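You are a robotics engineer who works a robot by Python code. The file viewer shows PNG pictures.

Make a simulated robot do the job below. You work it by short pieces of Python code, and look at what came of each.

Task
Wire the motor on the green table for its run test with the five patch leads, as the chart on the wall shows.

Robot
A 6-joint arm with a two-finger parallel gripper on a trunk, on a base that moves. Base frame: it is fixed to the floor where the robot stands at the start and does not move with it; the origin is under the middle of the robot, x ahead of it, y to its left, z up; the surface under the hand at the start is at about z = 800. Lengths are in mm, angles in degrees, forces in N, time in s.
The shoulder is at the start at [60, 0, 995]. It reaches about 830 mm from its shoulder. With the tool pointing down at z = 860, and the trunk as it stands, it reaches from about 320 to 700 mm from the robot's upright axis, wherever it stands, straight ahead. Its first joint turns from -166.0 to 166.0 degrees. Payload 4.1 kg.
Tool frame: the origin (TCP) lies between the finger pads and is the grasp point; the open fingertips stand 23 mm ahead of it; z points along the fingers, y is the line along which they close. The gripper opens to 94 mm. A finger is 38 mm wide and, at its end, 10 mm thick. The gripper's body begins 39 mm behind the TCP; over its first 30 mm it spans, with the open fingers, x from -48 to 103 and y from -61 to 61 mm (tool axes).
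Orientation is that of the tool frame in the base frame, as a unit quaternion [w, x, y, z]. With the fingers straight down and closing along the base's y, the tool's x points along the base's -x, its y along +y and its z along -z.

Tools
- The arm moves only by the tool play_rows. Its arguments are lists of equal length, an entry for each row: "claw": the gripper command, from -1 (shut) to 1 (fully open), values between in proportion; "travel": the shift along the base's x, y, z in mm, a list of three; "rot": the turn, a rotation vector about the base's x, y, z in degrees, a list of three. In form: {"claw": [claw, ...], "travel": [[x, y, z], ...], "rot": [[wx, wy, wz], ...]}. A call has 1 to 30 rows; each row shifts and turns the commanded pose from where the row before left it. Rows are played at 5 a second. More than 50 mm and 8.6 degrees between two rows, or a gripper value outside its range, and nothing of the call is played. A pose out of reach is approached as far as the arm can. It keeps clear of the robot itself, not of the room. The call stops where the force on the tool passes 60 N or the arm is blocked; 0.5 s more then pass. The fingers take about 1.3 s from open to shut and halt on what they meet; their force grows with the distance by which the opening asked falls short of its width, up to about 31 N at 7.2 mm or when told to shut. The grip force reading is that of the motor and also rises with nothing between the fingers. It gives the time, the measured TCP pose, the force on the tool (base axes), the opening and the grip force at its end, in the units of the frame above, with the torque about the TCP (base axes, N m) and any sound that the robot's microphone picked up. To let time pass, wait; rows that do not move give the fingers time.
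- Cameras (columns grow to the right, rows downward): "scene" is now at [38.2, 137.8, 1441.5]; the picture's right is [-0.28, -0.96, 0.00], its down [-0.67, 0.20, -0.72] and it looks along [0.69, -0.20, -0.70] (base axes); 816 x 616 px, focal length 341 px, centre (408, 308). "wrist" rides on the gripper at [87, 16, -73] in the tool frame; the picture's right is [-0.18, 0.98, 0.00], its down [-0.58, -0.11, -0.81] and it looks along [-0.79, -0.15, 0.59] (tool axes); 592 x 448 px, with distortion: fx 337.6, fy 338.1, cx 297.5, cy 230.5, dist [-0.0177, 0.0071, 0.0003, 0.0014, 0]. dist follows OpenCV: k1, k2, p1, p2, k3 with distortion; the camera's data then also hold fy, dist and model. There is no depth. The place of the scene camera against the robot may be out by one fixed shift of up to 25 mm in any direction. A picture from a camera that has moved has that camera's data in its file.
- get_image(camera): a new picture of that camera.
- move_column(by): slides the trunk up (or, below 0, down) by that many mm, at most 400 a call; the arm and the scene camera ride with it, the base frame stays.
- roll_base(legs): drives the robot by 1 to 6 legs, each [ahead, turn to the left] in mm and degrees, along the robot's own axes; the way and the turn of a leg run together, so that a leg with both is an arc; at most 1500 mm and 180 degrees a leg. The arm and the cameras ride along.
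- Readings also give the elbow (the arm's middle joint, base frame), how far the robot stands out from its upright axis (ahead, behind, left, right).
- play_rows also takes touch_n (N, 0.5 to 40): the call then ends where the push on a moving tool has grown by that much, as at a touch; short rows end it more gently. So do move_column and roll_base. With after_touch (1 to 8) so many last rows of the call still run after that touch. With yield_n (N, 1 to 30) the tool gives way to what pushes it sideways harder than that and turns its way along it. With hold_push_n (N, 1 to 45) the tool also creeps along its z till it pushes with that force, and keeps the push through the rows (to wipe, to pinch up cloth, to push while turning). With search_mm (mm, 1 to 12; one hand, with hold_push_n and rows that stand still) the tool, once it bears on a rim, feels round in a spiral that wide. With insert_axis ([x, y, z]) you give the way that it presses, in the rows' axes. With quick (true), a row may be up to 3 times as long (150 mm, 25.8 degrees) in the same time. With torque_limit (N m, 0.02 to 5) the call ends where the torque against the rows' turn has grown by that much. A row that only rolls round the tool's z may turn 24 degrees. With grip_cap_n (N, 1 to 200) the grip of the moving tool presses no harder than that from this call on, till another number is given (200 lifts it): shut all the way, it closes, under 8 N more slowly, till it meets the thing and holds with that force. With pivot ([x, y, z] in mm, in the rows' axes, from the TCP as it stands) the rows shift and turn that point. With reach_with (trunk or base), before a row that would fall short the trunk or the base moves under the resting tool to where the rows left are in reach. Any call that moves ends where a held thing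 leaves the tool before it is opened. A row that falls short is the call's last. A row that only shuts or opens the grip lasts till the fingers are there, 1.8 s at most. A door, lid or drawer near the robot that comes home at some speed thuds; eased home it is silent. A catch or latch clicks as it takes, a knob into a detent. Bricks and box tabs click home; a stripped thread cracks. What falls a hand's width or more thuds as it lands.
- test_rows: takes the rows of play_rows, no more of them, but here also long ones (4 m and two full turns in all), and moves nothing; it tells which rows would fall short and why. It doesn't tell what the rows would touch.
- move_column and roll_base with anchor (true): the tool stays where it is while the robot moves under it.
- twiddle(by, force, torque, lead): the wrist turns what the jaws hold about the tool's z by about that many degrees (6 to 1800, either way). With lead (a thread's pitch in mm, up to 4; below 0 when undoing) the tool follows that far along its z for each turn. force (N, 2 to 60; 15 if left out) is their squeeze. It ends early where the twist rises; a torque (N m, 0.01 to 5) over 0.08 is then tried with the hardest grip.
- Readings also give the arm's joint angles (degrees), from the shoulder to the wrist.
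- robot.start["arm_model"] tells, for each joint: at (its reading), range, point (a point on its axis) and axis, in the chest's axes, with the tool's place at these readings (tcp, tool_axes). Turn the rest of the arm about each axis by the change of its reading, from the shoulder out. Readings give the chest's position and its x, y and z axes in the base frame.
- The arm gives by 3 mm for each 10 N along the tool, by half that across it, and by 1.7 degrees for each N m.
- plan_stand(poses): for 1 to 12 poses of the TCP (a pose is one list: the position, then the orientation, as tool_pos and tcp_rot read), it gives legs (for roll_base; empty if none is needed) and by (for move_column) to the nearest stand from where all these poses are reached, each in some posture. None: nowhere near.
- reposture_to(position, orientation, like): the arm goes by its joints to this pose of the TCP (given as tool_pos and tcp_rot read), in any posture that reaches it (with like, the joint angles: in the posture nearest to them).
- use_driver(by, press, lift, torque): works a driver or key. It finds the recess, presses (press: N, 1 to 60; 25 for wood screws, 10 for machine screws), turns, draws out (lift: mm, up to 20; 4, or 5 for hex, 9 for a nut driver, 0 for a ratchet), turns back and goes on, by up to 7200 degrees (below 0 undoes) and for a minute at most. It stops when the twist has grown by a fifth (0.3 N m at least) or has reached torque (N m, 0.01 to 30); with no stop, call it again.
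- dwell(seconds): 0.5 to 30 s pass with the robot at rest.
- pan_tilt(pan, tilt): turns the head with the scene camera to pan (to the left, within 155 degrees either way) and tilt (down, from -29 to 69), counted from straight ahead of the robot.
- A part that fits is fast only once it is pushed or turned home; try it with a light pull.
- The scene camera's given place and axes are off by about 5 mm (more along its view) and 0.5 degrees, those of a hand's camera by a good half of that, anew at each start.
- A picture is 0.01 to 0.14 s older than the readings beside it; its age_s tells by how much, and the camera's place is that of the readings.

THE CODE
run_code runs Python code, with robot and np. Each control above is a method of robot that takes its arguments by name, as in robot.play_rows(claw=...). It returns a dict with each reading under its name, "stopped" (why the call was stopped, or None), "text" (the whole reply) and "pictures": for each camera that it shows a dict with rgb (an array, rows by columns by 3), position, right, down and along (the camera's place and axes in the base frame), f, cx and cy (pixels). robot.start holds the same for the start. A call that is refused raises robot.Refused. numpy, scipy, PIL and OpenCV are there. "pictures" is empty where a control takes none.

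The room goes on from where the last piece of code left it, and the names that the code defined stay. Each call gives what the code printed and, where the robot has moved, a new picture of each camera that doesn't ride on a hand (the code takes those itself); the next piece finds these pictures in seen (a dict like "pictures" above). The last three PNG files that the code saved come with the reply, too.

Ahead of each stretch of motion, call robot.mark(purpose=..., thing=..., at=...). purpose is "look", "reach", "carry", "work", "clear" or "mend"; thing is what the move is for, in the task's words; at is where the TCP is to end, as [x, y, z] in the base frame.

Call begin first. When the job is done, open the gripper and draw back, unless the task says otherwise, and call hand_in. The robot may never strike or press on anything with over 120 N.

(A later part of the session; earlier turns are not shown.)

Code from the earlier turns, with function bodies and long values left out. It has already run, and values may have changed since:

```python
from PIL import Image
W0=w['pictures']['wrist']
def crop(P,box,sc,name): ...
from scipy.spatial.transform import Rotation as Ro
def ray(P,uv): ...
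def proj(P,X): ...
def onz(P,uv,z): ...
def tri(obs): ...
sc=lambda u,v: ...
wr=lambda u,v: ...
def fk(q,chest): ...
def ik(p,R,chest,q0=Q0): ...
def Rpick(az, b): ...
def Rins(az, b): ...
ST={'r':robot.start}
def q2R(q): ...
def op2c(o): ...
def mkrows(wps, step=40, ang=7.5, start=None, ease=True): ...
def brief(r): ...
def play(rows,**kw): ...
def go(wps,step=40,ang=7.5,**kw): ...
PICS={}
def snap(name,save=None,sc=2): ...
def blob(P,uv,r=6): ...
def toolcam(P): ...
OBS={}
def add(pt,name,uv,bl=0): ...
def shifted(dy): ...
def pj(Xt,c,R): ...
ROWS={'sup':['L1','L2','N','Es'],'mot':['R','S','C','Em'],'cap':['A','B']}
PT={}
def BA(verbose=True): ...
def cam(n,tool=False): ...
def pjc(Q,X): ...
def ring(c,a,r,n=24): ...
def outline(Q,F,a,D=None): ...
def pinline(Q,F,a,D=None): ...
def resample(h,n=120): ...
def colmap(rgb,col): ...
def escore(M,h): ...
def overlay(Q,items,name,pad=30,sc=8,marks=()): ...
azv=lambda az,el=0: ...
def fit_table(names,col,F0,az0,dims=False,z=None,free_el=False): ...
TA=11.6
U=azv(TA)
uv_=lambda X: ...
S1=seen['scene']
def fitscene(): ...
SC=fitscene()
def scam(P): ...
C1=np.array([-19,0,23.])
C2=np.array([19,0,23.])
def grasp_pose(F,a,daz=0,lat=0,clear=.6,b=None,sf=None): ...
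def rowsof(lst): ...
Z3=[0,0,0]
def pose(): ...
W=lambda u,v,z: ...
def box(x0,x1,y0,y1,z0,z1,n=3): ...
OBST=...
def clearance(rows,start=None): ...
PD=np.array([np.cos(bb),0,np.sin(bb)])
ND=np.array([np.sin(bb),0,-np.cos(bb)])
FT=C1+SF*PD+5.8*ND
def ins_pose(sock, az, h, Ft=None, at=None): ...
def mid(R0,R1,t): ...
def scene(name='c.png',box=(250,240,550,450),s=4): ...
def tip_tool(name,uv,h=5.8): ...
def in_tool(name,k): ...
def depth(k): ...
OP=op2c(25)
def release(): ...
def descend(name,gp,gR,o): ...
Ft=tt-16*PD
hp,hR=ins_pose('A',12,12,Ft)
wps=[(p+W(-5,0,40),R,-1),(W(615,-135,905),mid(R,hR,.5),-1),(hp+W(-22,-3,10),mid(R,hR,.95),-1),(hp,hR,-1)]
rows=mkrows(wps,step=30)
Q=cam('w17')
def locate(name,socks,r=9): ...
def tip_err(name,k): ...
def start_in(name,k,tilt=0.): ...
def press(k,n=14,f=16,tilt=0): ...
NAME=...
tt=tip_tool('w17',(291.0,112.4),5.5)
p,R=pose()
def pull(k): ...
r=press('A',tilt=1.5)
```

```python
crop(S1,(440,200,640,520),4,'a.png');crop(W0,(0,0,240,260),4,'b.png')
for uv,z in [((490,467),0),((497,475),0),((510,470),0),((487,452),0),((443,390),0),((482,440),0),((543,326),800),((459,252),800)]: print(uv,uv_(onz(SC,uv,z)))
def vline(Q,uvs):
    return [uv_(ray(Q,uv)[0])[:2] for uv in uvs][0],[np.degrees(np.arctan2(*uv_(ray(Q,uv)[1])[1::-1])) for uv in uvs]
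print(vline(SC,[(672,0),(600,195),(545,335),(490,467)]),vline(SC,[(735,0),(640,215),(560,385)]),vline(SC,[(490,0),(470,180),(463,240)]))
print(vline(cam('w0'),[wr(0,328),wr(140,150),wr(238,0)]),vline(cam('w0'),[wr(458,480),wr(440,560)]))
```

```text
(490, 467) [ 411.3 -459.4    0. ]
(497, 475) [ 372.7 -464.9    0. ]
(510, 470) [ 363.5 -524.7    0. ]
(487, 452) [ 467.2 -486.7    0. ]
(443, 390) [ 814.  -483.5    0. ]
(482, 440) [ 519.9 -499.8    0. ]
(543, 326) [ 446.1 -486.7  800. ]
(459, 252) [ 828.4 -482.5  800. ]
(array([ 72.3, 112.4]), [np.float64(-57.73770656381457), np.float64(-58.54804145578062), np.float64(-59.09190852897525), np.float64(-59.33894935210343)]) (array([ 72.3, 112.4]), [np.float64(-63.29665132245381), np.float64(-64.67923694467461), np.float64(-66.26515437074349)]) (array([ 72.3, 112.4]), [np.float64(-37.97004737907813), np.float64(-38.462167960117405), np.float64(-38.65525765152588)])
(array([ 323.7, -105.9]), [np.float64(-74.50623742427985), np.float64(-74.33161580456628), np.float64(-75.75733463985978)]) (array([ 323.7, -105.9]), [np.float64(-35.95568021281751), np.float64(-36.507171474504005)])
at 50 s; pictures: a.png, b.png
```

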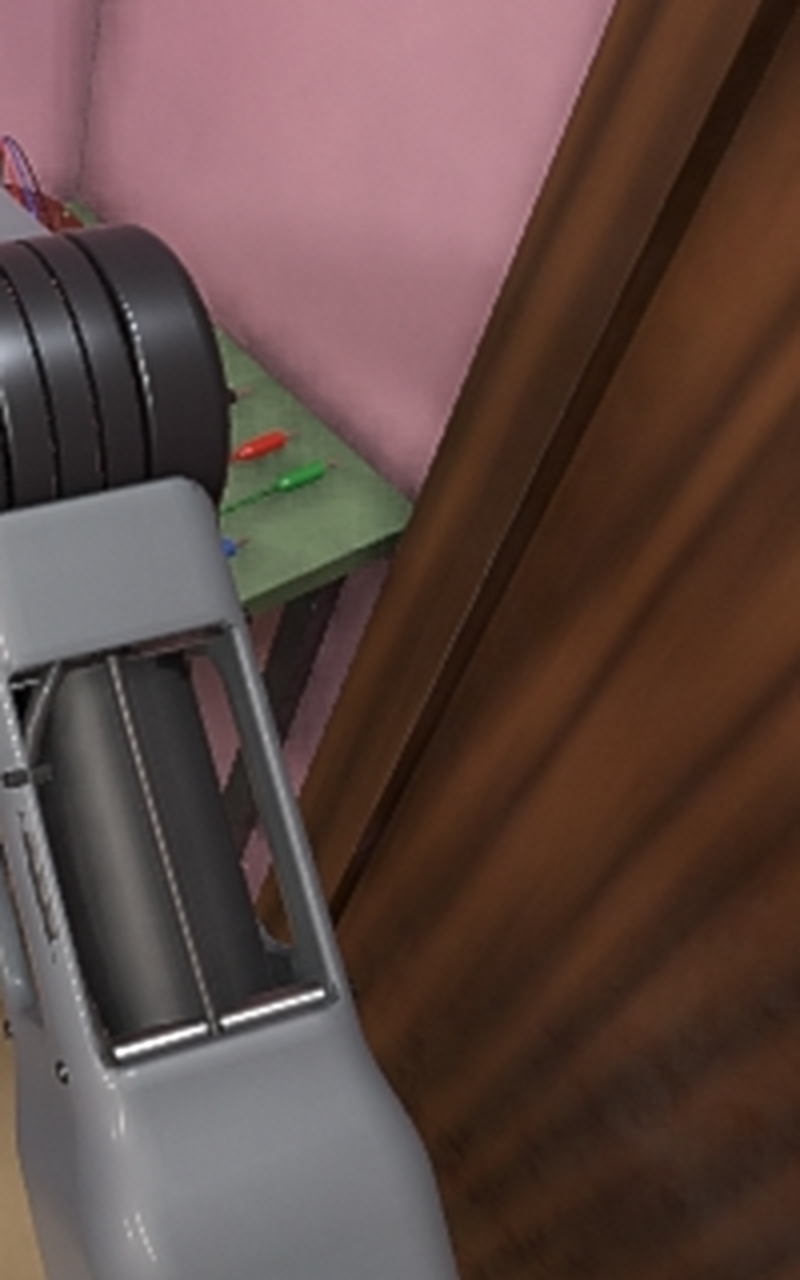

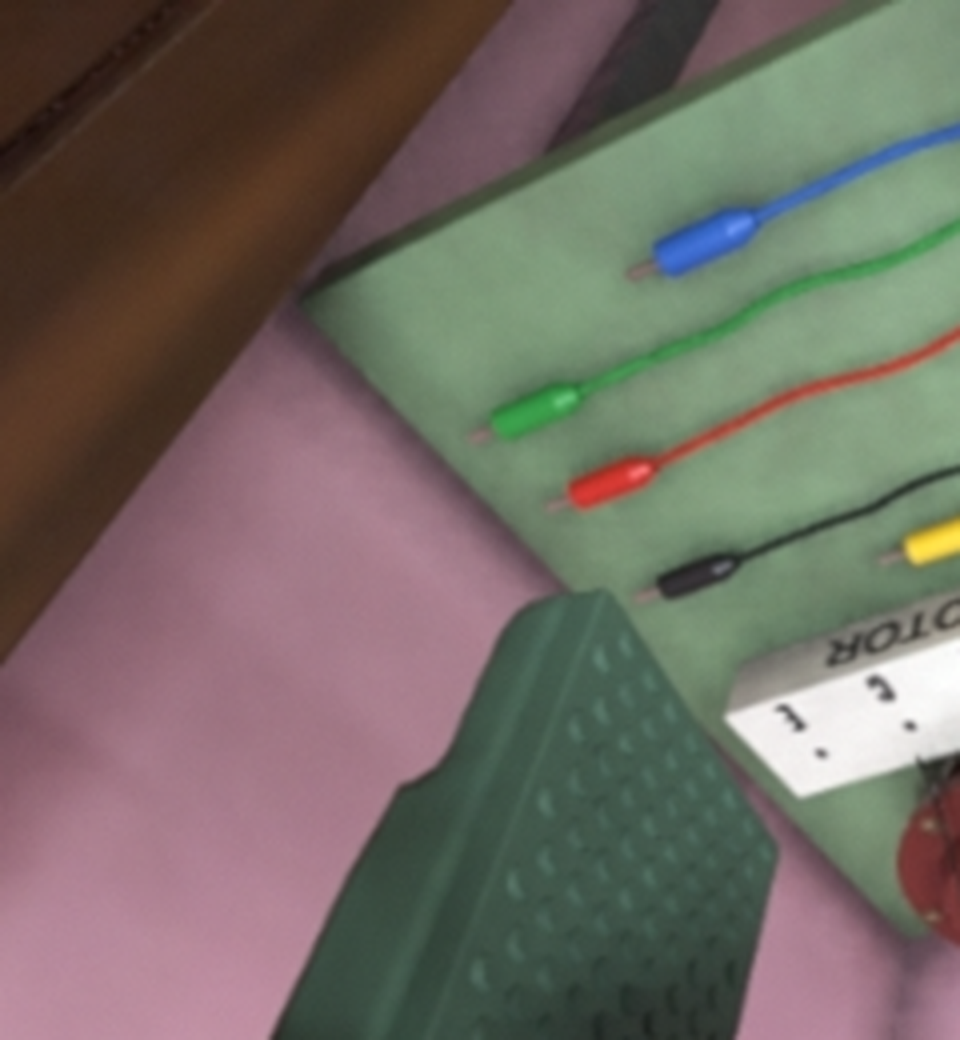

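```python
OBST['door']=(0,430,-700,-455,0,2000);OBST['wallR']=(0,900,-700,-487,0,2000);OBST['mot']=(630,685,-445,-254,800,836);OBST['wallB']=(835,1000,-700,700,0,2000);OBST['handle']=(430,830,208,275,845,885)
OBST['archY']=(685,700,-107,88,875,1010)
for k,az in [('Em',11.6),('Em',0),('Em',-10),('C',11.6),('C',0),('S',11.6),('R',11.6)]:
    hp,hR=ins_pose(k,az,12);print(k,az,ik(hp,hR,np.array([0,0,995.])))
Q=cam('w0');Fk,ak,x=fit_table(['w0'],'k',onz(Q,wr(332,294),806),TA-90);print(uv_(Fk),x[2]-TA)
p,R=pose();gp,gR=grasp_pose(Fk,ak,daz=5)
out=p-R[:,2]*25+W(-12,0,0)
wps=[(out,R,OP),(out+W(-45,-20,30),R,OP),(W(575,-290,945),mid(R,gR,.6),OP),(gp+W(-3,12,70),gR,OP)]
rows=mkrows(wps);print(clearance(rows),robot.test_rows(**rows)['text'])
def release(d=2):
    play(rowsof([(-1,[0,0,-d]),(OP,Z3),(OP,Z3)]))
robot.mark(purpose='clear',thing='yellow plug in CAPACITOR A',at=out.tolist())
release()
robot.mark(purpose='reach',thing='black lead, right plug',at=gp.tolist())
r=go(wps,step=38)
snap('w21','a.png');S=scene()
```

```text
Em 11.6 (array([ 27.8,  66.9,  35.2,  22.5,  56. , -48.5]), np.float64(1.3908510894227727e-11))
Em 0 (array([ 26.1,  62.1,  44.3,  17.4,  47.6, -34.9]), np.float64(3.851549071784229e-13))
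Em -10 (array([ 24.5,  59.9,  48.3,  10.5,  43.1, -20.3]), np.float64(9.337116247804784e-10))
C 11.6 (array([ 24.6,  57.3,  53.1,  23.8,  47.1, -49. ]), np.float64(8.763838356712111e-10))
C 0 (array([ 22.7,  54.5,  58.4,  17.3,  40.4, -33.3]), np.float64(5.993148544505777e-12))
S 11.6 (array([ 21. ,  51.2,  64.5,  24.2,  41. , -47.8]), np.float64(4.222306965287514e-11))
R 11.6 (array([ 17.1,  46.5,  73.1,  24.1,  36.1, -45.3]), np.float64(4.7815608655570744e-11))
k fit [ 656.5 -316.8  -77.7] score 0.65
[ 579.4 -442.4  806. ] -89.29848416492007
{('rail', 'archY'): (np.float64(23.1), 0), ('block', 'archY'): (np.float64(27.8), 0)} every row is in reach
t 51.0 stop None pos [678.2, 29.8, 871.4] F [0.8, -0.2, 0.1] T [0.01, 0.0, -0.02] open 24.8 gf 0.0 q [-1.3, 43.8, 0.0, 82.1, 11.7, 26.5, -19.7]
t 55.4 stop None pos [643.4, -272.7, 898.0] F [0.4, -0.3, -0.1] T [-0.01, -0.01, 0.0] open 24.8 gf 0.1 q [13.3, 50.6, 0.0, 77.4, -80.8, 49.0, -64.2]
  err [-0.2  1.2 -0.5] [-0.1  0.3  0.3]
at 55 s; pictures: scene, a.png, c.png
```

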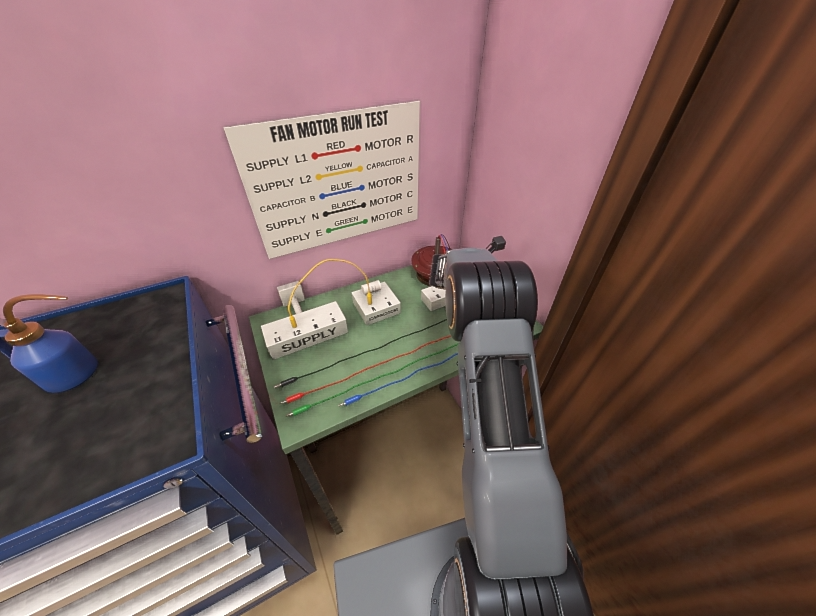

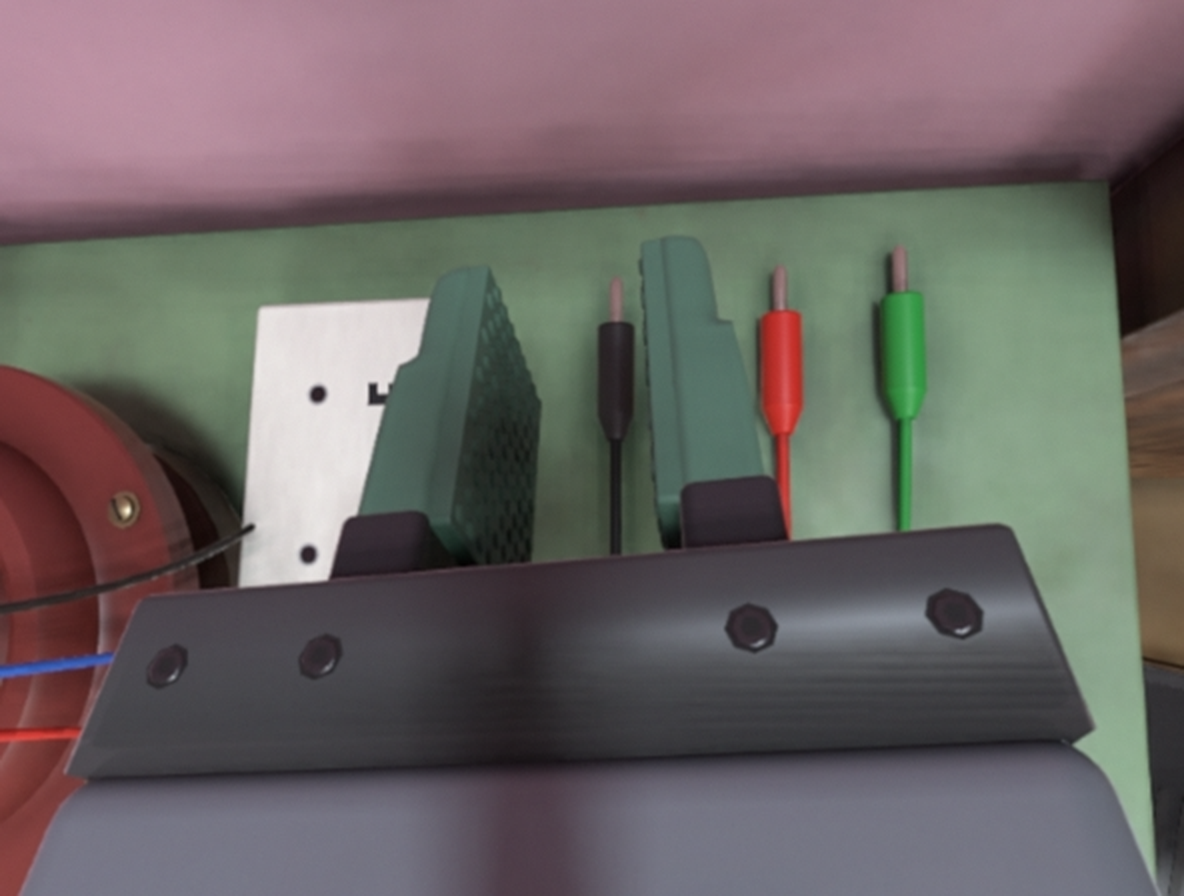

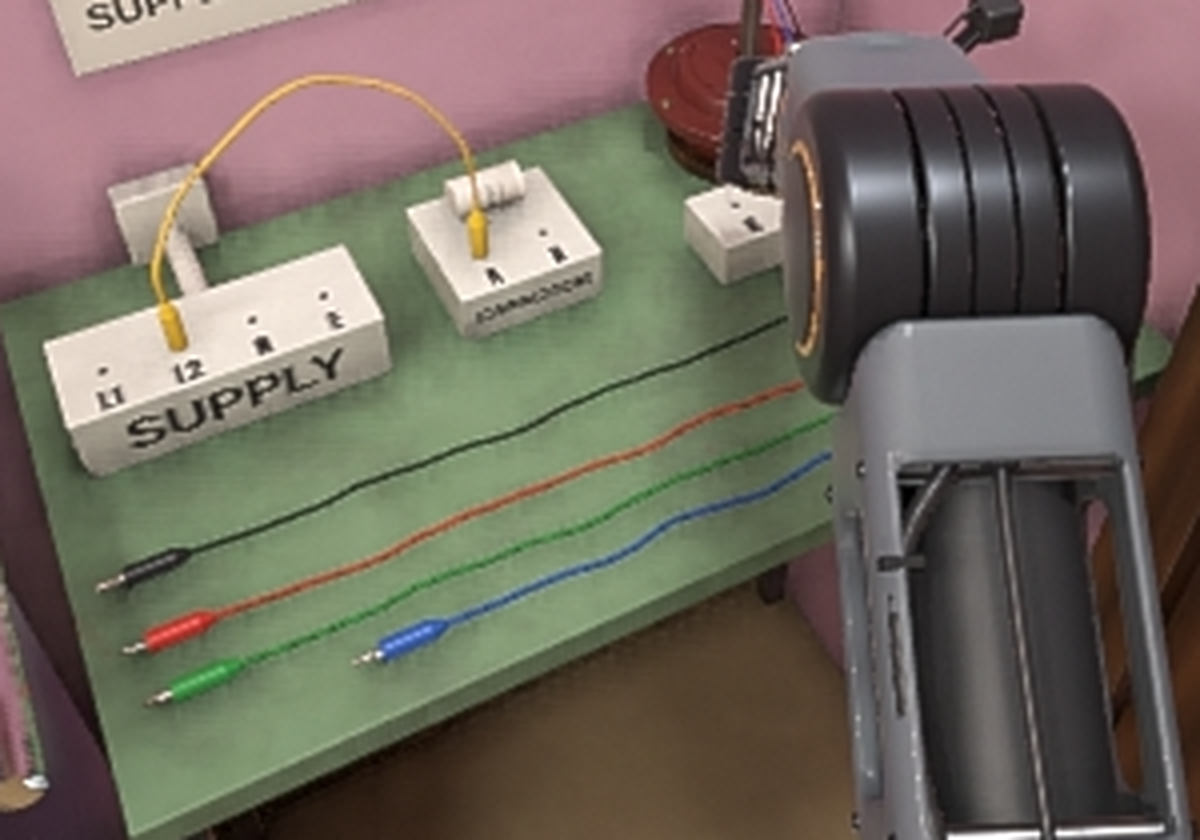

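```python
add('Em','w21',(318,394),8);add('C','w21',(308,554),8);BA(0);print({k:uv_(PT[k]) for k in ROWS['mot']})
Q=cam('w21');PL={}
for c,uv in [('k',(616,324)),('r',(781,313)),('g',(902,294))]:
    F,a,x=fit_table(['w21'],c,onz(Q,wr(*uv),806),TA-90);PL[c+'R']=(F,a);print(uv_(F),x[2]-TA)
overlay(Q,list(PL.values()),'b.png')
Fk,ak=PL['kR'];gp,gR=grasp_pose(Fk,ak,daz=6,lat=.5,clear=.5)
wps=[(gp+[0,0,40],gR,OP),(gp+[0,0,14],gR,OP)];print(gR[:,1]@U,clearance(mkrows(wps+[(gp,gR,OP)],step=10)))
print(uv_(onz(Q,wr(258,308),835)),uv_(onz(Q,wr(1110,182),800)))
```

```text
{'R': array([ 662.1, -281.8,  836.8]), 'S': array([ 662.1, -326.8,  836.8]), 'C': array([ 662.2, -371.9,  836.8]), 'Em': array([ 662.2, -416.9,  836.8])}
k fit [ 658.2 -317.5  -78.4] score 0.28
[ 580.9 -443.3  806. ] -89.95557083916123
r fit [ 609.6 -329.1  -78.2] score 0.53
[ 531. -445.  806.] -89.79320650790042
g fit [ 576.3 -340.4  -78.5] score 0.4
[ 496.1 -449.3  806. ] -90.0591450270874
-0.9944405413299703 {('rail', 'mot'): (np.float64(7.2), 8), ('block', 'mot'): (np.float64(8.2), 8), ('rail', 'table'): (np.float64(24.1), 8), ('block', 'table'): (np.float64(29.4), 8)}
[ 684.4 -443.6  835. ] [ 434.3 -485.3  800. ]
at 55 s; pictures: b.png
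```

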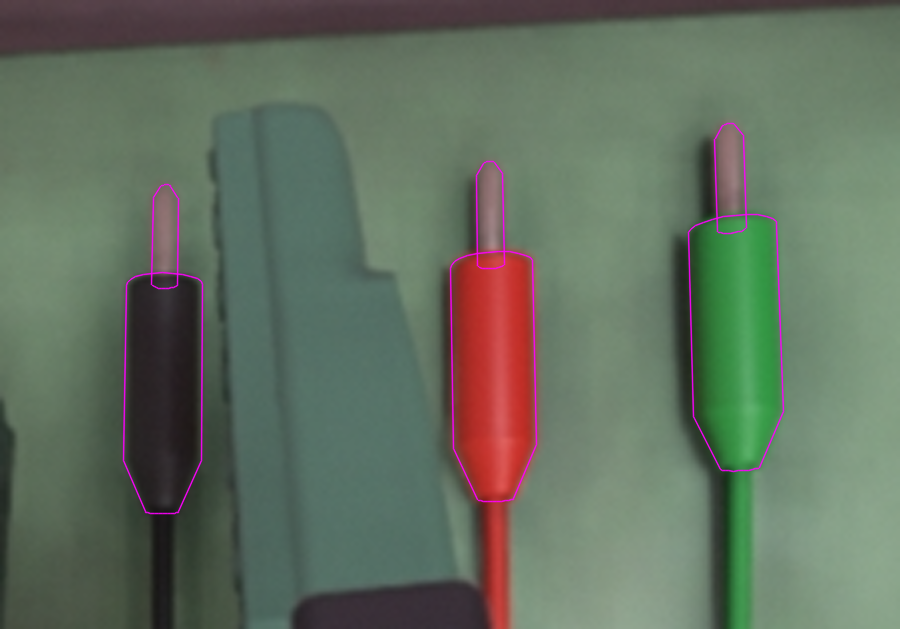

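```python
CNT=[21]
def nn(): CNT[0]+=1;return 'w%d'%CNT[0]
def pick(col,F,a,daz=0,lat=0,o=OP,approach=True,sf=None):
    gp,gR=grasp_pose(F,a,daz=daz,lat=lat,clear=.4,sf=sf)
    if approach: go([(gp+[0,0,35],gR,o),(gp+[0,0,14],gR,o)],step=25)
    n=nn();snap(n);F2,a2,x=fit_table([n],col,F,np.degrees(np.arctan2(a[1],a[0])));print('moved',uv_(F2-F),x[2]-TA)
    im=overlay(cam(n),[(F2,a2)],None)
    if np.linalg.norm(F2-F)>3.5: Image.fromarray(im).save('b.png');crop(PICS[n],(0,0,592,448),2,'a.png');print('CHECK');return None
    gp,gR=grasp_pose(F2,a,daz=daz,lat=lat,clear=.4,sf=sf)
    r=descend(n,gp,gR,o)
    if r['stopped'] or r['mean force'][2]>3.5: crop(snap(nn()),(0,0,592,448),2,'a.png');print('CHECK');return None
    up=float(np.clip(r['mean force'][2]*.6,0,1.5)) if r['mean force'][2]>1 else 0
    play(rowsof([(-1,[0,0,up]),(-1,Z3),(-1,Z3)]))
    n=nn();snap(n);crop(PICS[n],(150,80,450,320),4,'a.png');overlay(cam(n,True),[(FT,PD)],'b.png');return n
n=pick('k',Fk,ak,daz=6,lat=.5)
```

```text
t 56.7 stop None pos [651.3, -286.4, 844.4] F [0.3, -0.4, 1.0] T [0.0, 0.04, 0.0] open 24.8 gf 0.1 q [14.5, 58.7, 0.0, 72.6, -84.7, 47.6, -59.2]
  err [ 1.1 -0.7  1.5] [-0.2 -0.3 -0.1]
k fit [ 656.5 -318.1  -74.2] score 0.15
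moved [-1.8 -0.2  0. ] -85.82097714602568
t 58.4 stop None pos [647.4, -288.2, 828.0] F [0.8, -0.1, 0.9] T [0.01, 0.02, 0.0] open 24.8 gf 0.1 q [14.7, 60.0, 0.0, 72.9, -85.8, 47.1, -57.6]
C1 [ 577.6 -422.7  800. ] [0.17, -0.09, 0.56]
t 60.2 stop None pos [647.0, -288.2, 828.0] F [-0.7, -0.4, 3.1] T [-0.02, 0.06, 0.0] open 10.6 gf 31.2 q [14.7, 60.0, 0.0, 73.0, -85.9, 47.2, -57.5]
at 60 s; pictures: scene, a.png, b.png
```

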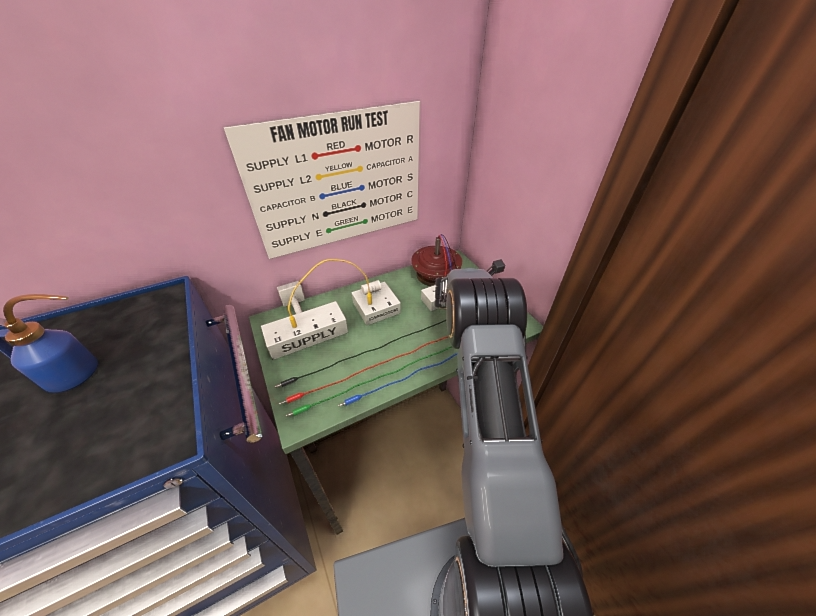

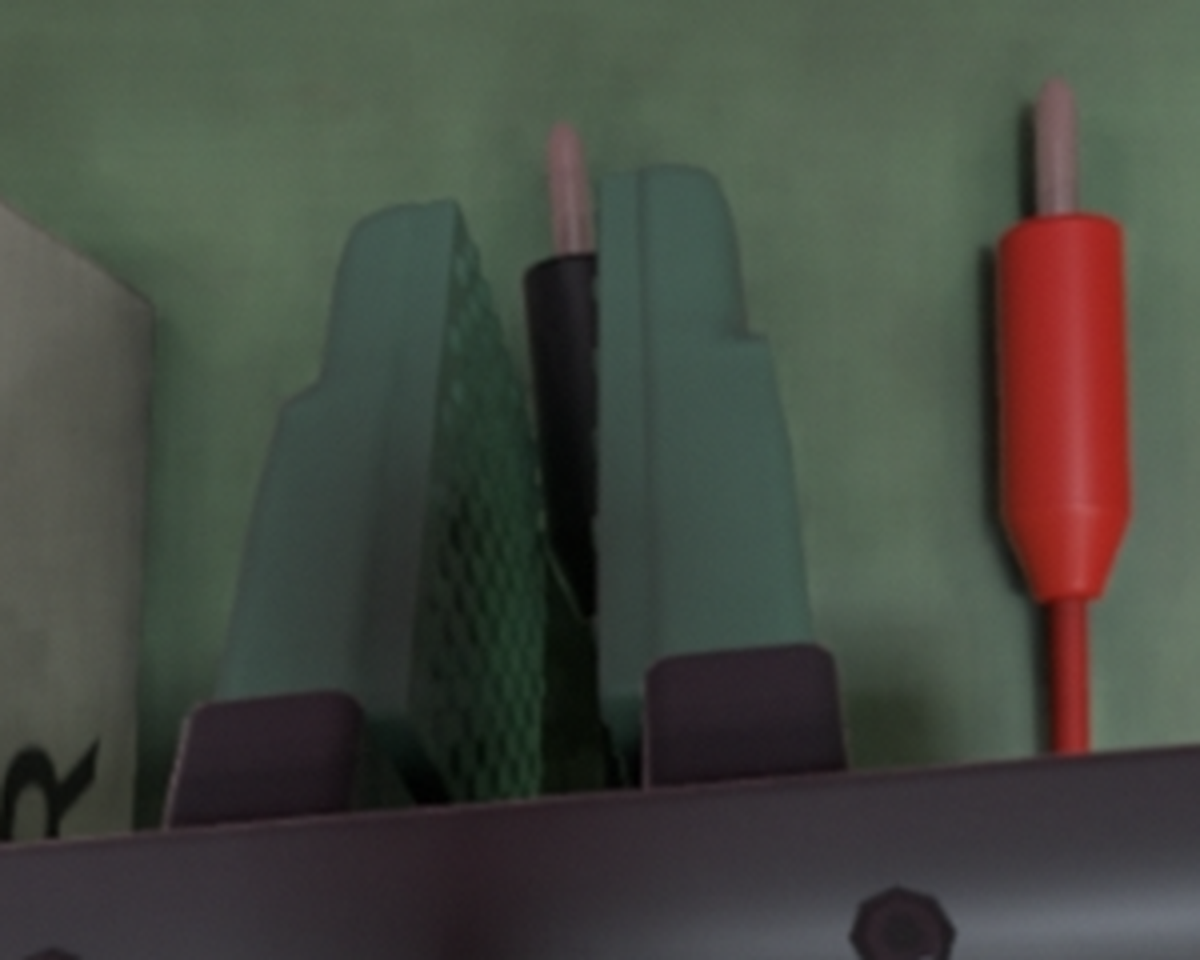

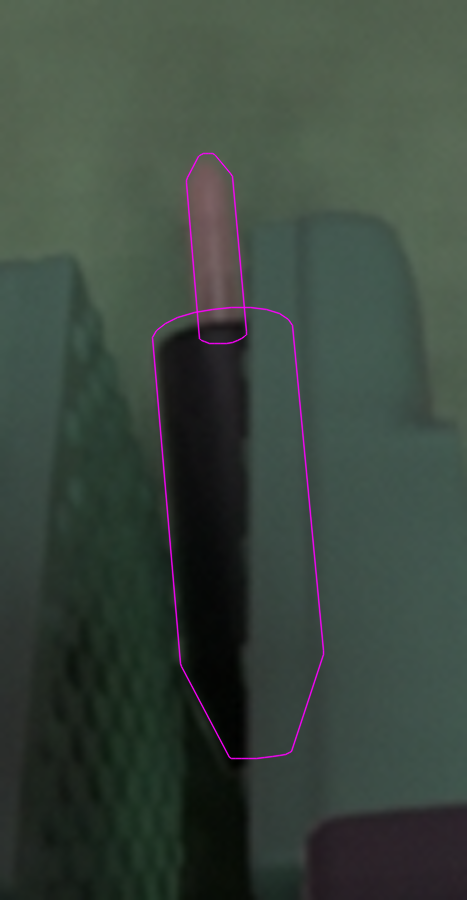

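```python
_cm=colmap
def colmap(rgb,col):
    if col=='k':
        g=rgb[...,1].astype(float);m=np.median(g[60:250,150:450]);return np.clip((m*.85-g)/(m*.55),0,1)
    return _cm(rgb,col)
def plan_carry(k,az,via,h=12):
    p,R=pose();Ft=tt-16*PD;hp,hR=ins_pose(k,az,h,Ft)
    wps=[(p+W(-4,0,0)+[0,0,38]+R[:,2]*[-6,-6,0],R,-1)]+[(W(*v[:3]),mid(R,hR,v[3]),-1) for v in via]+[(hp+W(-22,0,10),mid(R,hR,.97),-1),(hp,hR,-1)]
    rows=mkrows(wps,step=32);print(len(rows['claw']),clearance(rows),robot.test_rows(**rows)['text']);return wps
def do_carry(wps,k,what):
    robot.mark(purpose='carry',thing=what+' to '+NAME[k],at=wps[-1][0].tolist())
    go(wps,step=32);n=nn();snap(n,'a.png');p,R=pose();overlay(cam(n),[(p+R@(tt-16*PD),R@PD)],'b.png',marks=[PT[k]]);scene();return n
tt=tip_tool(n,(290.3,110.0),6.0)
wps=plan_carry('C',11,[(580,-380,900,.45)])
```

```text
tip s 37.7 y -0.1
19 {('rail', 'mot'): (np.float64(15.4), 0), ('block', 'mot'): (np.float64(18.6), 0)} every row is in reach
at 60 s; pictures: scene
```

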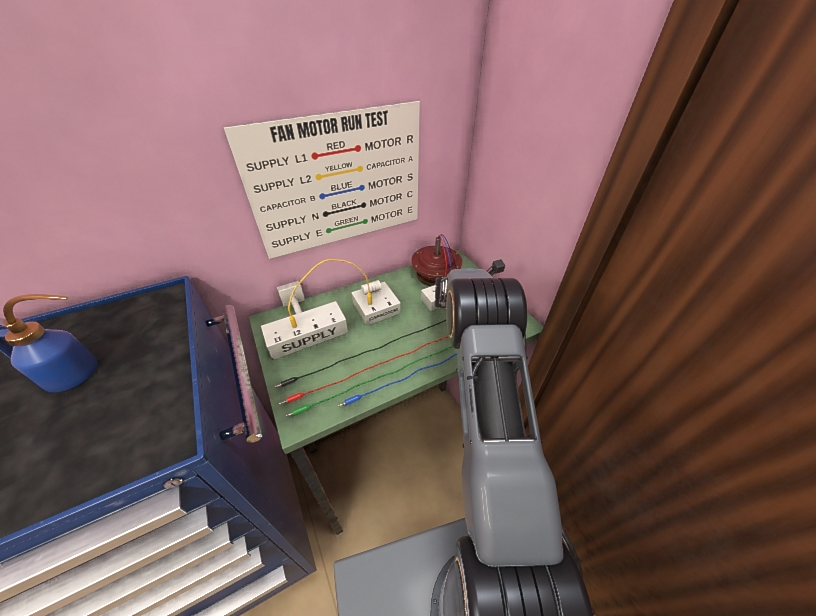

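```python
n=do_carry(wps,'C','black lead plug')
```

```text
t 64.5 stop None pos [702.8, -234.3, 895.3] F [0.7, 0.8, 0.4] T [0.0, -0.03, -0.01] open 10.6 gf 30.6 q [24.3, 57.1, 0.0, 53.7, 23.3, 46.3, -48.0]
  err [ 0.8  0.7 -1.7] [-0.2  0.  -0.1]
at 65 s; pictures: scene, a.png, b.png, c.png
```

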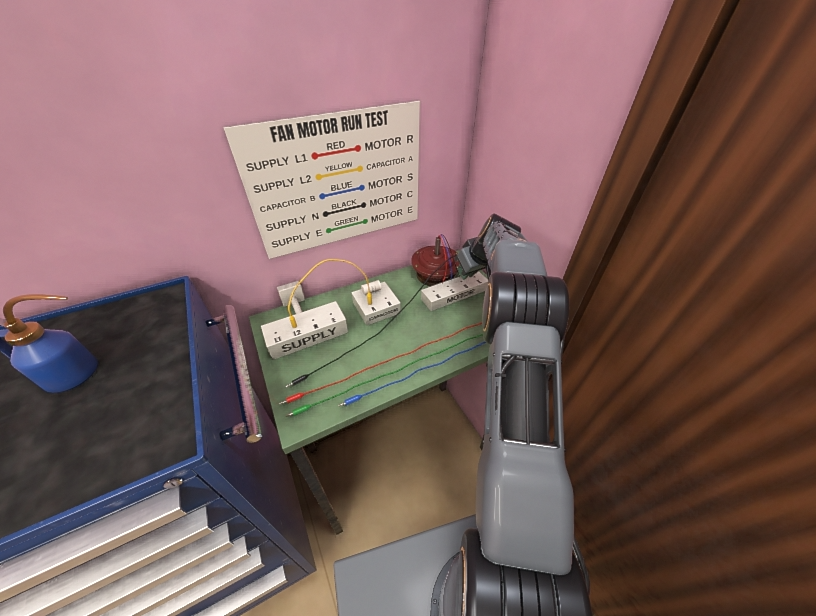

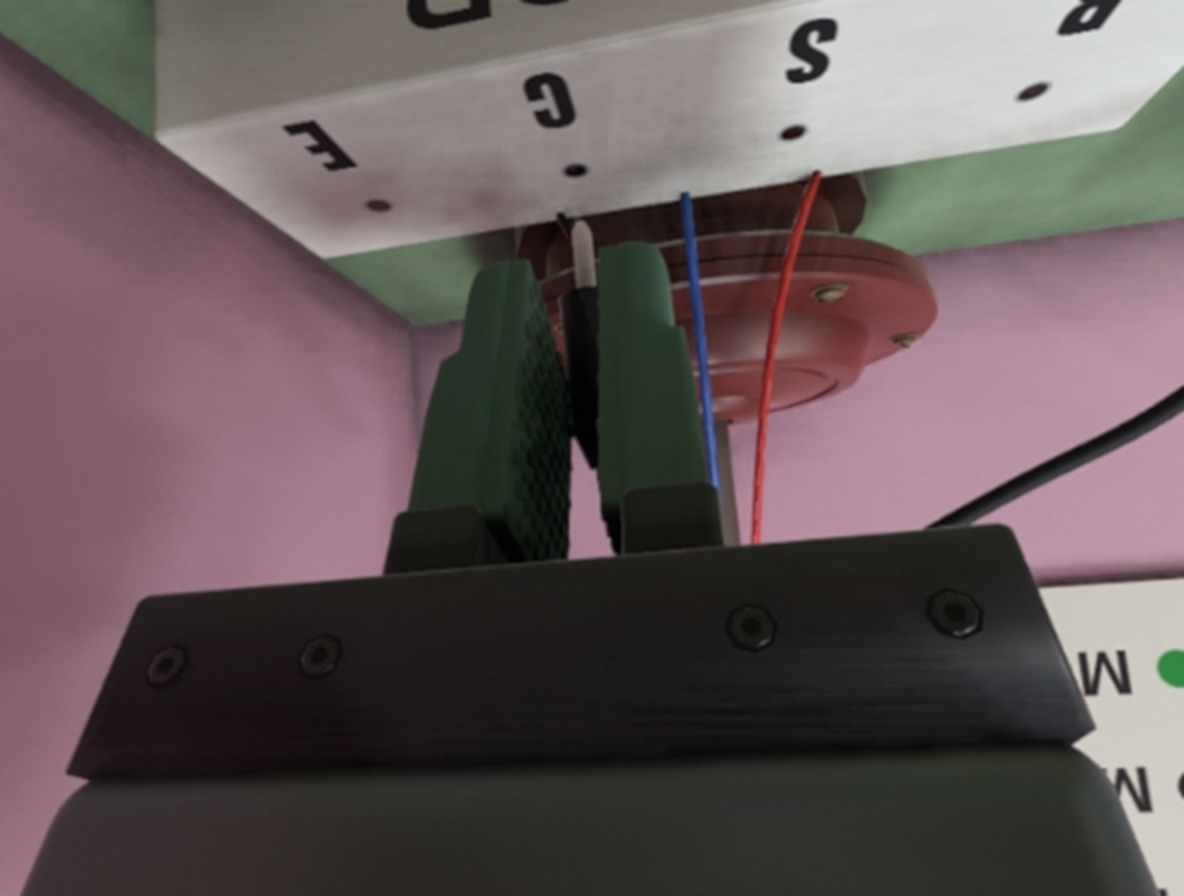

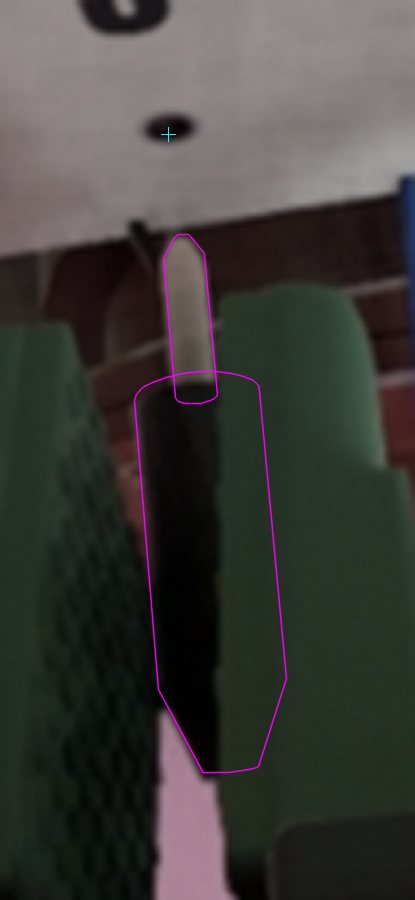

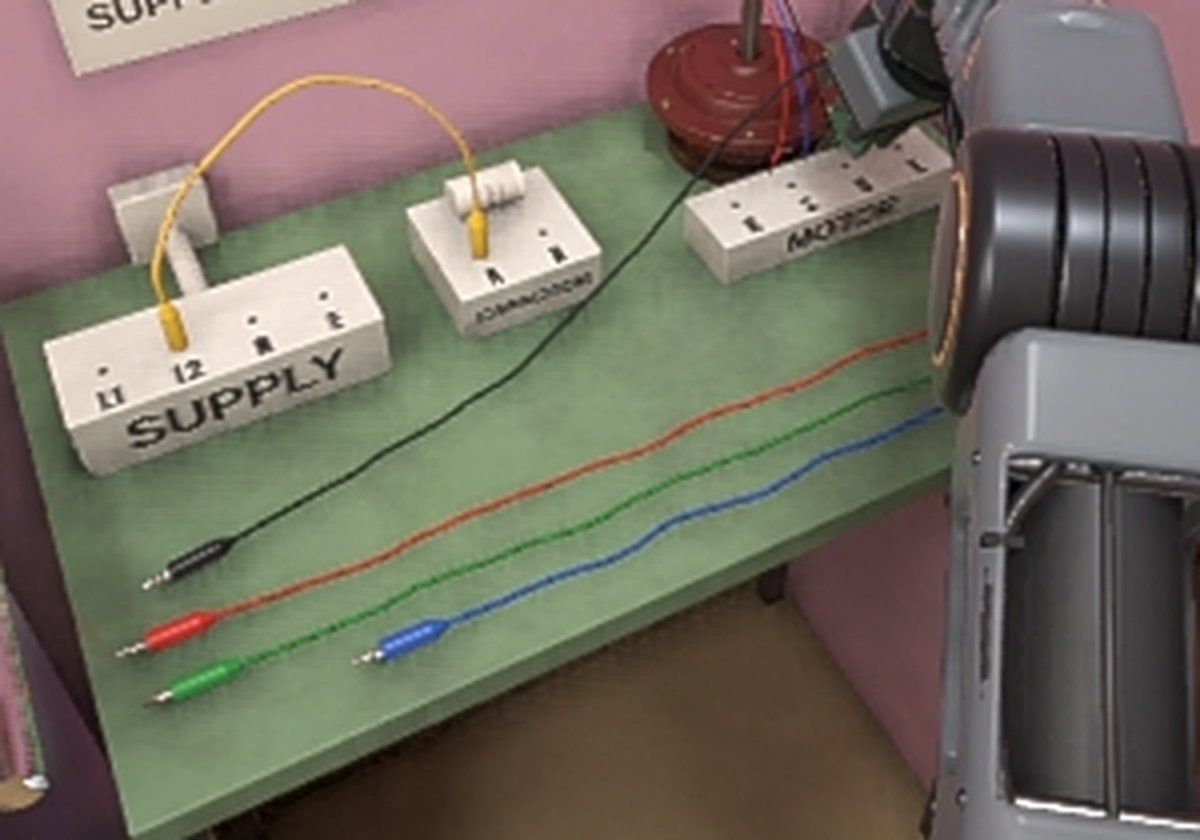

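```python
def insert(n,k,socks,tilt=1.):
    locate(n,socks,10)
    r=start_in(n,k)
    if r['stopped'] or depth(k)[2]>-3.5:
        crop(snap(nn()),(240,75,345,200),6,'a.png');print('CHECK');return False
    r=press(k,tilt=tilt)
    if r.get('heard')=='snap': pull(k)
    crop(snap(nn()),(240,75,345,200),6,'a.png');return r.get('heard')=='snap'
print(insert(n,'C',['Em','C','S','R']))
```

```text
Em [-0.2 -1.5] C [ 0.3 -1.4] S [ 0.  -1.4] R [ 0.1 -1.5] 
tip-sock [ 0.9  0.2 10.9]
t 67.1 stop None pos [702.4, -234.6, 878.3] F [2.9, -0.1, 2.1] T [0.0, -0.13, -0.02] open 10.6 gf 30.7 q [24.3, 58.0, 0.0, 55.0, 24.4, 44.0, -49.5]
depth [ 0.7  0.4 -5.9]
t 70.3 stop stopped in row 13: the force on the tool changed by as much as was asked; the commanded pose now lies on the row's line, as far along as the tool got pos [703.9, -234.3, 866.3] F [-2.0, 0.8, 2.2] T [0.02, -0.02, 0.0] open 10.6 gf 30.8 q [24.4, 59.7, 0.0, 53.6, 24.4, 44.5, -49.4]
depth [  1.3   0.2 -17.6] C2 1.2 heard snap
t 71.3 stop None pos [704.1, -234.1, 866.6] F [0.7, 0.3, -1.9] T [0.01, -0.03, 0.0] open 10.6 gf 30.8 q [24.2, 59.8, 0.0, 53.2, 23.3, 45.0, -48.5]
pull depth [  0.9   0.5 -17.6] [0.38, 0.15, -1.53] None
True
at 71 s; pictures: scene, a.png
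```

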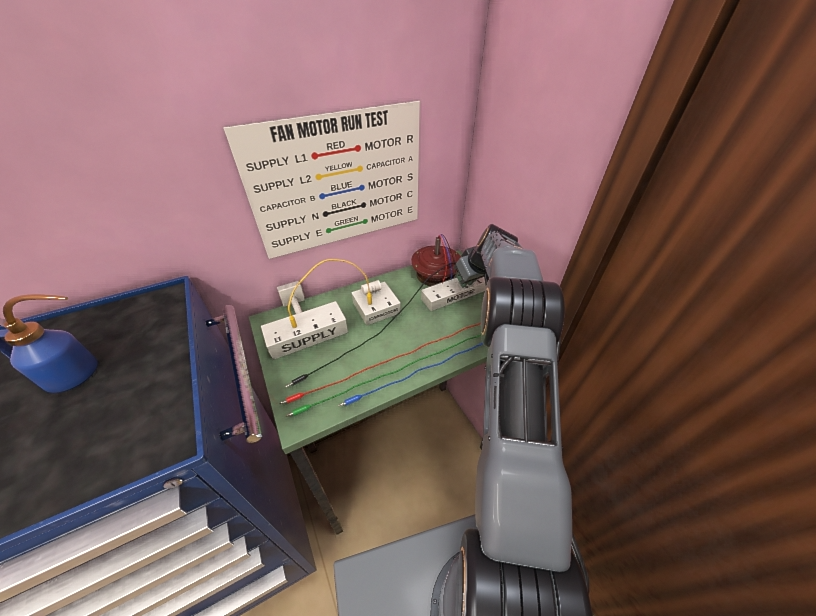

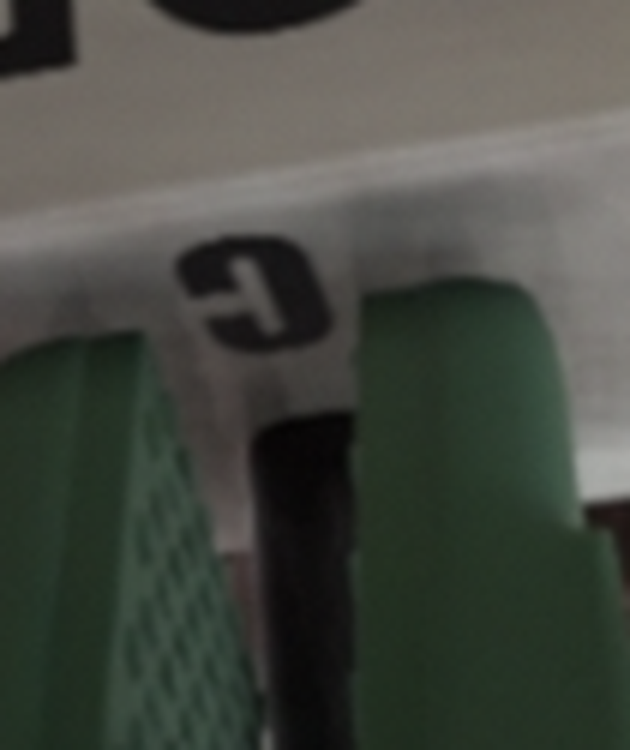

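```python
s4=lambda u,v:(250+u/4-.5,240+v/4-.5)
def from_scene(tip,back):
    t=onz(SC,s4(*tip),806);b=onz(SC,s4(*back),806);a=(t-b)/np.linalg.norm(t-b);F=(t+b)/2+10*a;print('face',uv_(F),'az',np.degrees(np.arctan2(a[1],a[0]))-TA,'len',np.linalg.norm(t-b));return F,a
def to_pick(F,a,via,frm,what,daz=0,h=65,dry=False):
    p,R=pose();gp,gR=grasp_pose(F,a,daz=daz)
    out=p-R[:,2]*25+W(-12,0,0)
    wps=[(out,R,OP)]+[(W(*v[:3]),mid(R,gR,v[3]),OP) for v in via]+[(gp+[0,0,h]-a*10,gR,OP)]
    rows=mkrows(wps,step=42);c=clearance(rows);t=robot.test_rows(**{k:v[:30] for k,v in rows.items()})['text'];print(len(rows['claw']),c,t)
    if dry or any(v[0]<8 and k[1][:4]!='arch' for k,v in c.items()) or 'every row' not in t: print('NOT RUN');return
    robot.mark(purpose='clear',thing=frm,at=out.tolist());release()
    robot.mark(purpose='reach',thing=what,at=gp.tolist())
    go(wps,step=42);n=nn();snap(n,'a.png');scene();return n
Fk,ak=from_scene((143,586),(232,543))
n=to_pick(Fk,ak,[(575,-345,925,0),(555,-130,950,.55)],'black plug in MOTOR C','black lead, left plug')
if n:
    Fk,ak,x=fit_table([n],'k',Fk,np.degrees(np.arctan2(ak[1],ak[0])));print(uv_(Fk),x[2]-TA);overlay(cam(n),[(Fk,ak)],'b.png')
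```

```text
face [569.5 133.6 806. ] az 95.92336005863288 len 51.01749926463148
19 {} every row is in reach
t 72.3 stop None pos [703.5, -233.8, 866.0] F [-0.3, -0.1, -0.1] T [-0.02, 0.04, -0.03] open 24.5 gf 0.2 q [24.2, 59.8, 0.0, 53.4, 23.3, 44.8, -48.6]
t 76.6 stop None pos [543.0, 203.3, 890.4] F [-0.3, 0.0, -0.5] T [-0.04, 0.01, 0.0] open 24.5 gf 0.1 q [-6.3, 48.1, 0.0, 83.5, 60.1, 78.2, 48.3]
  err [-0.9 -1.1 -2.6] [ 0.  -0.1  0.2]
k fit [531.9 245.9 109.2] score 0.37
[570.4 133.9 806. ] 97.57617965037218
at 77 s; pictures: scene, a.png, c.png, b.png
```

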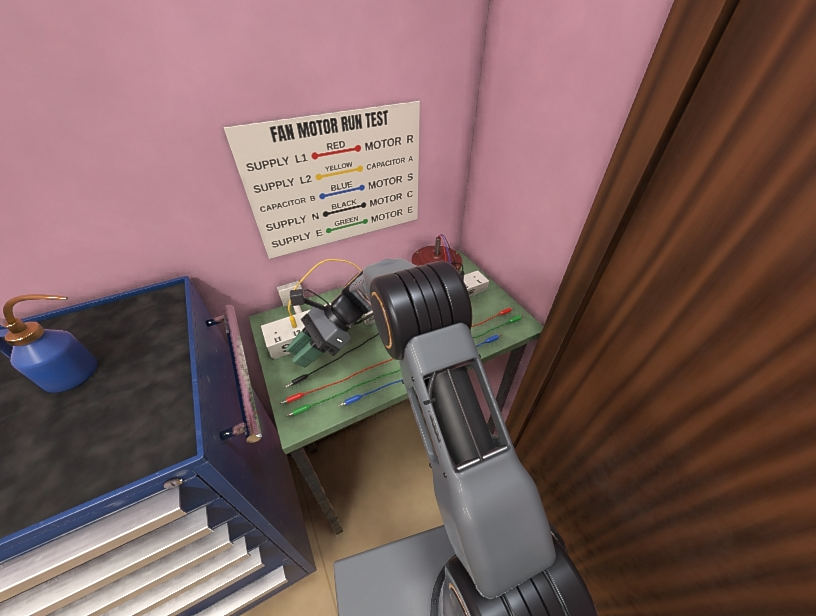

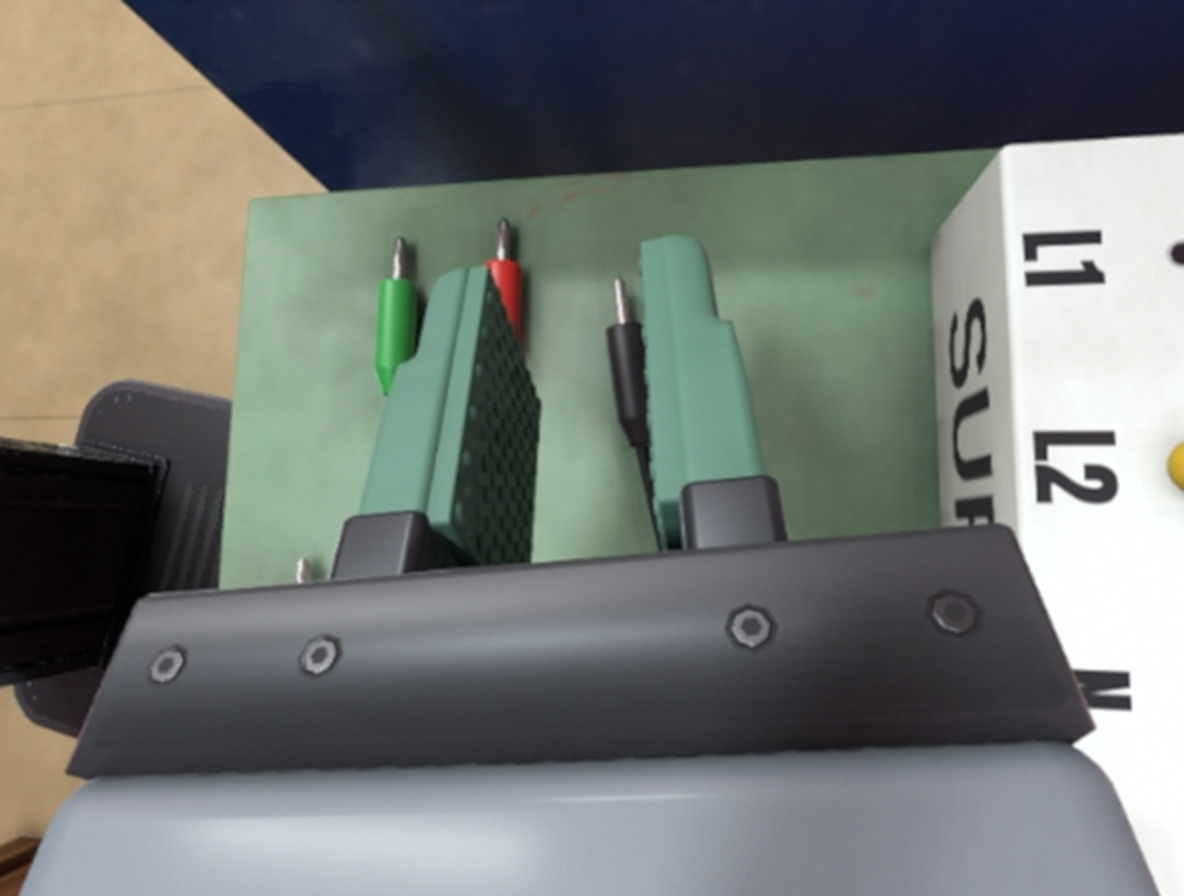

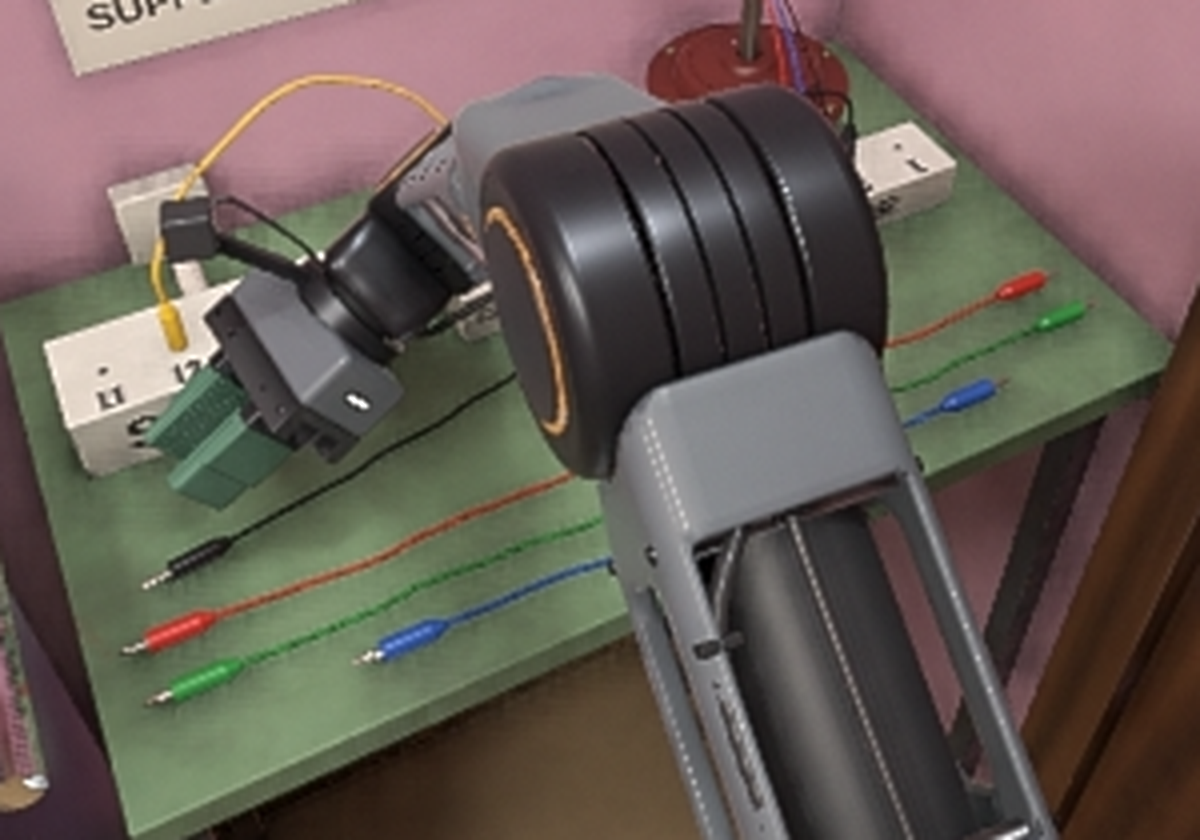

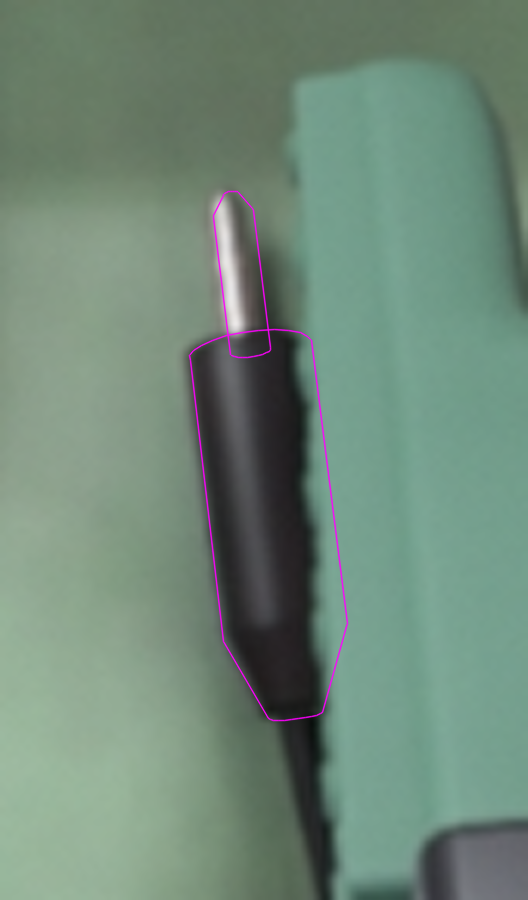

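```python
n=pick('k',Fk,ak,sf=22.5)
```

```text
t 77.8 stop None pos [541.6, 215.1, 846.2] F [0.2, 0.5, 0.4] T [0.0, -0.01, 0.0] open 24.5 gf 0.0 q [-7.6, 54.2, 0.0, 81.2, 60.8, 76.5, 45.4]
  err [-1.   0.6  3.5] [-0.1  0.3 -0.2]
k fit [530.8 246.3 114. ] score 0.29
moved [-1.   0.6  0. ] 102.4457584908952
t 79.5 stop None pos [541.7, 215.2, 827.0] F [0.3, 0.0, 2.9] T [0.01, 0.04, 0.0] open 24.5 gf 0.0 q [-7.5, 56.3, 0.0, 80.6, 61.0, 75.5, 43.7]
C1 [572.8 111.7 799.4] [-0.07, 0.63, 2.04]
t 80.3 stop None pos [541.7, 215.2, 827.0] F [-0.7, -0.3, 0.1] T [-0.03, 0.02, 0.04] open 10.9 gf 31.2 q [-7.5, 56.3, 0.0, 80.6, 61.0, 75.5, 43.8]
at 80 s; pictures: scene, a.png, b.png
```

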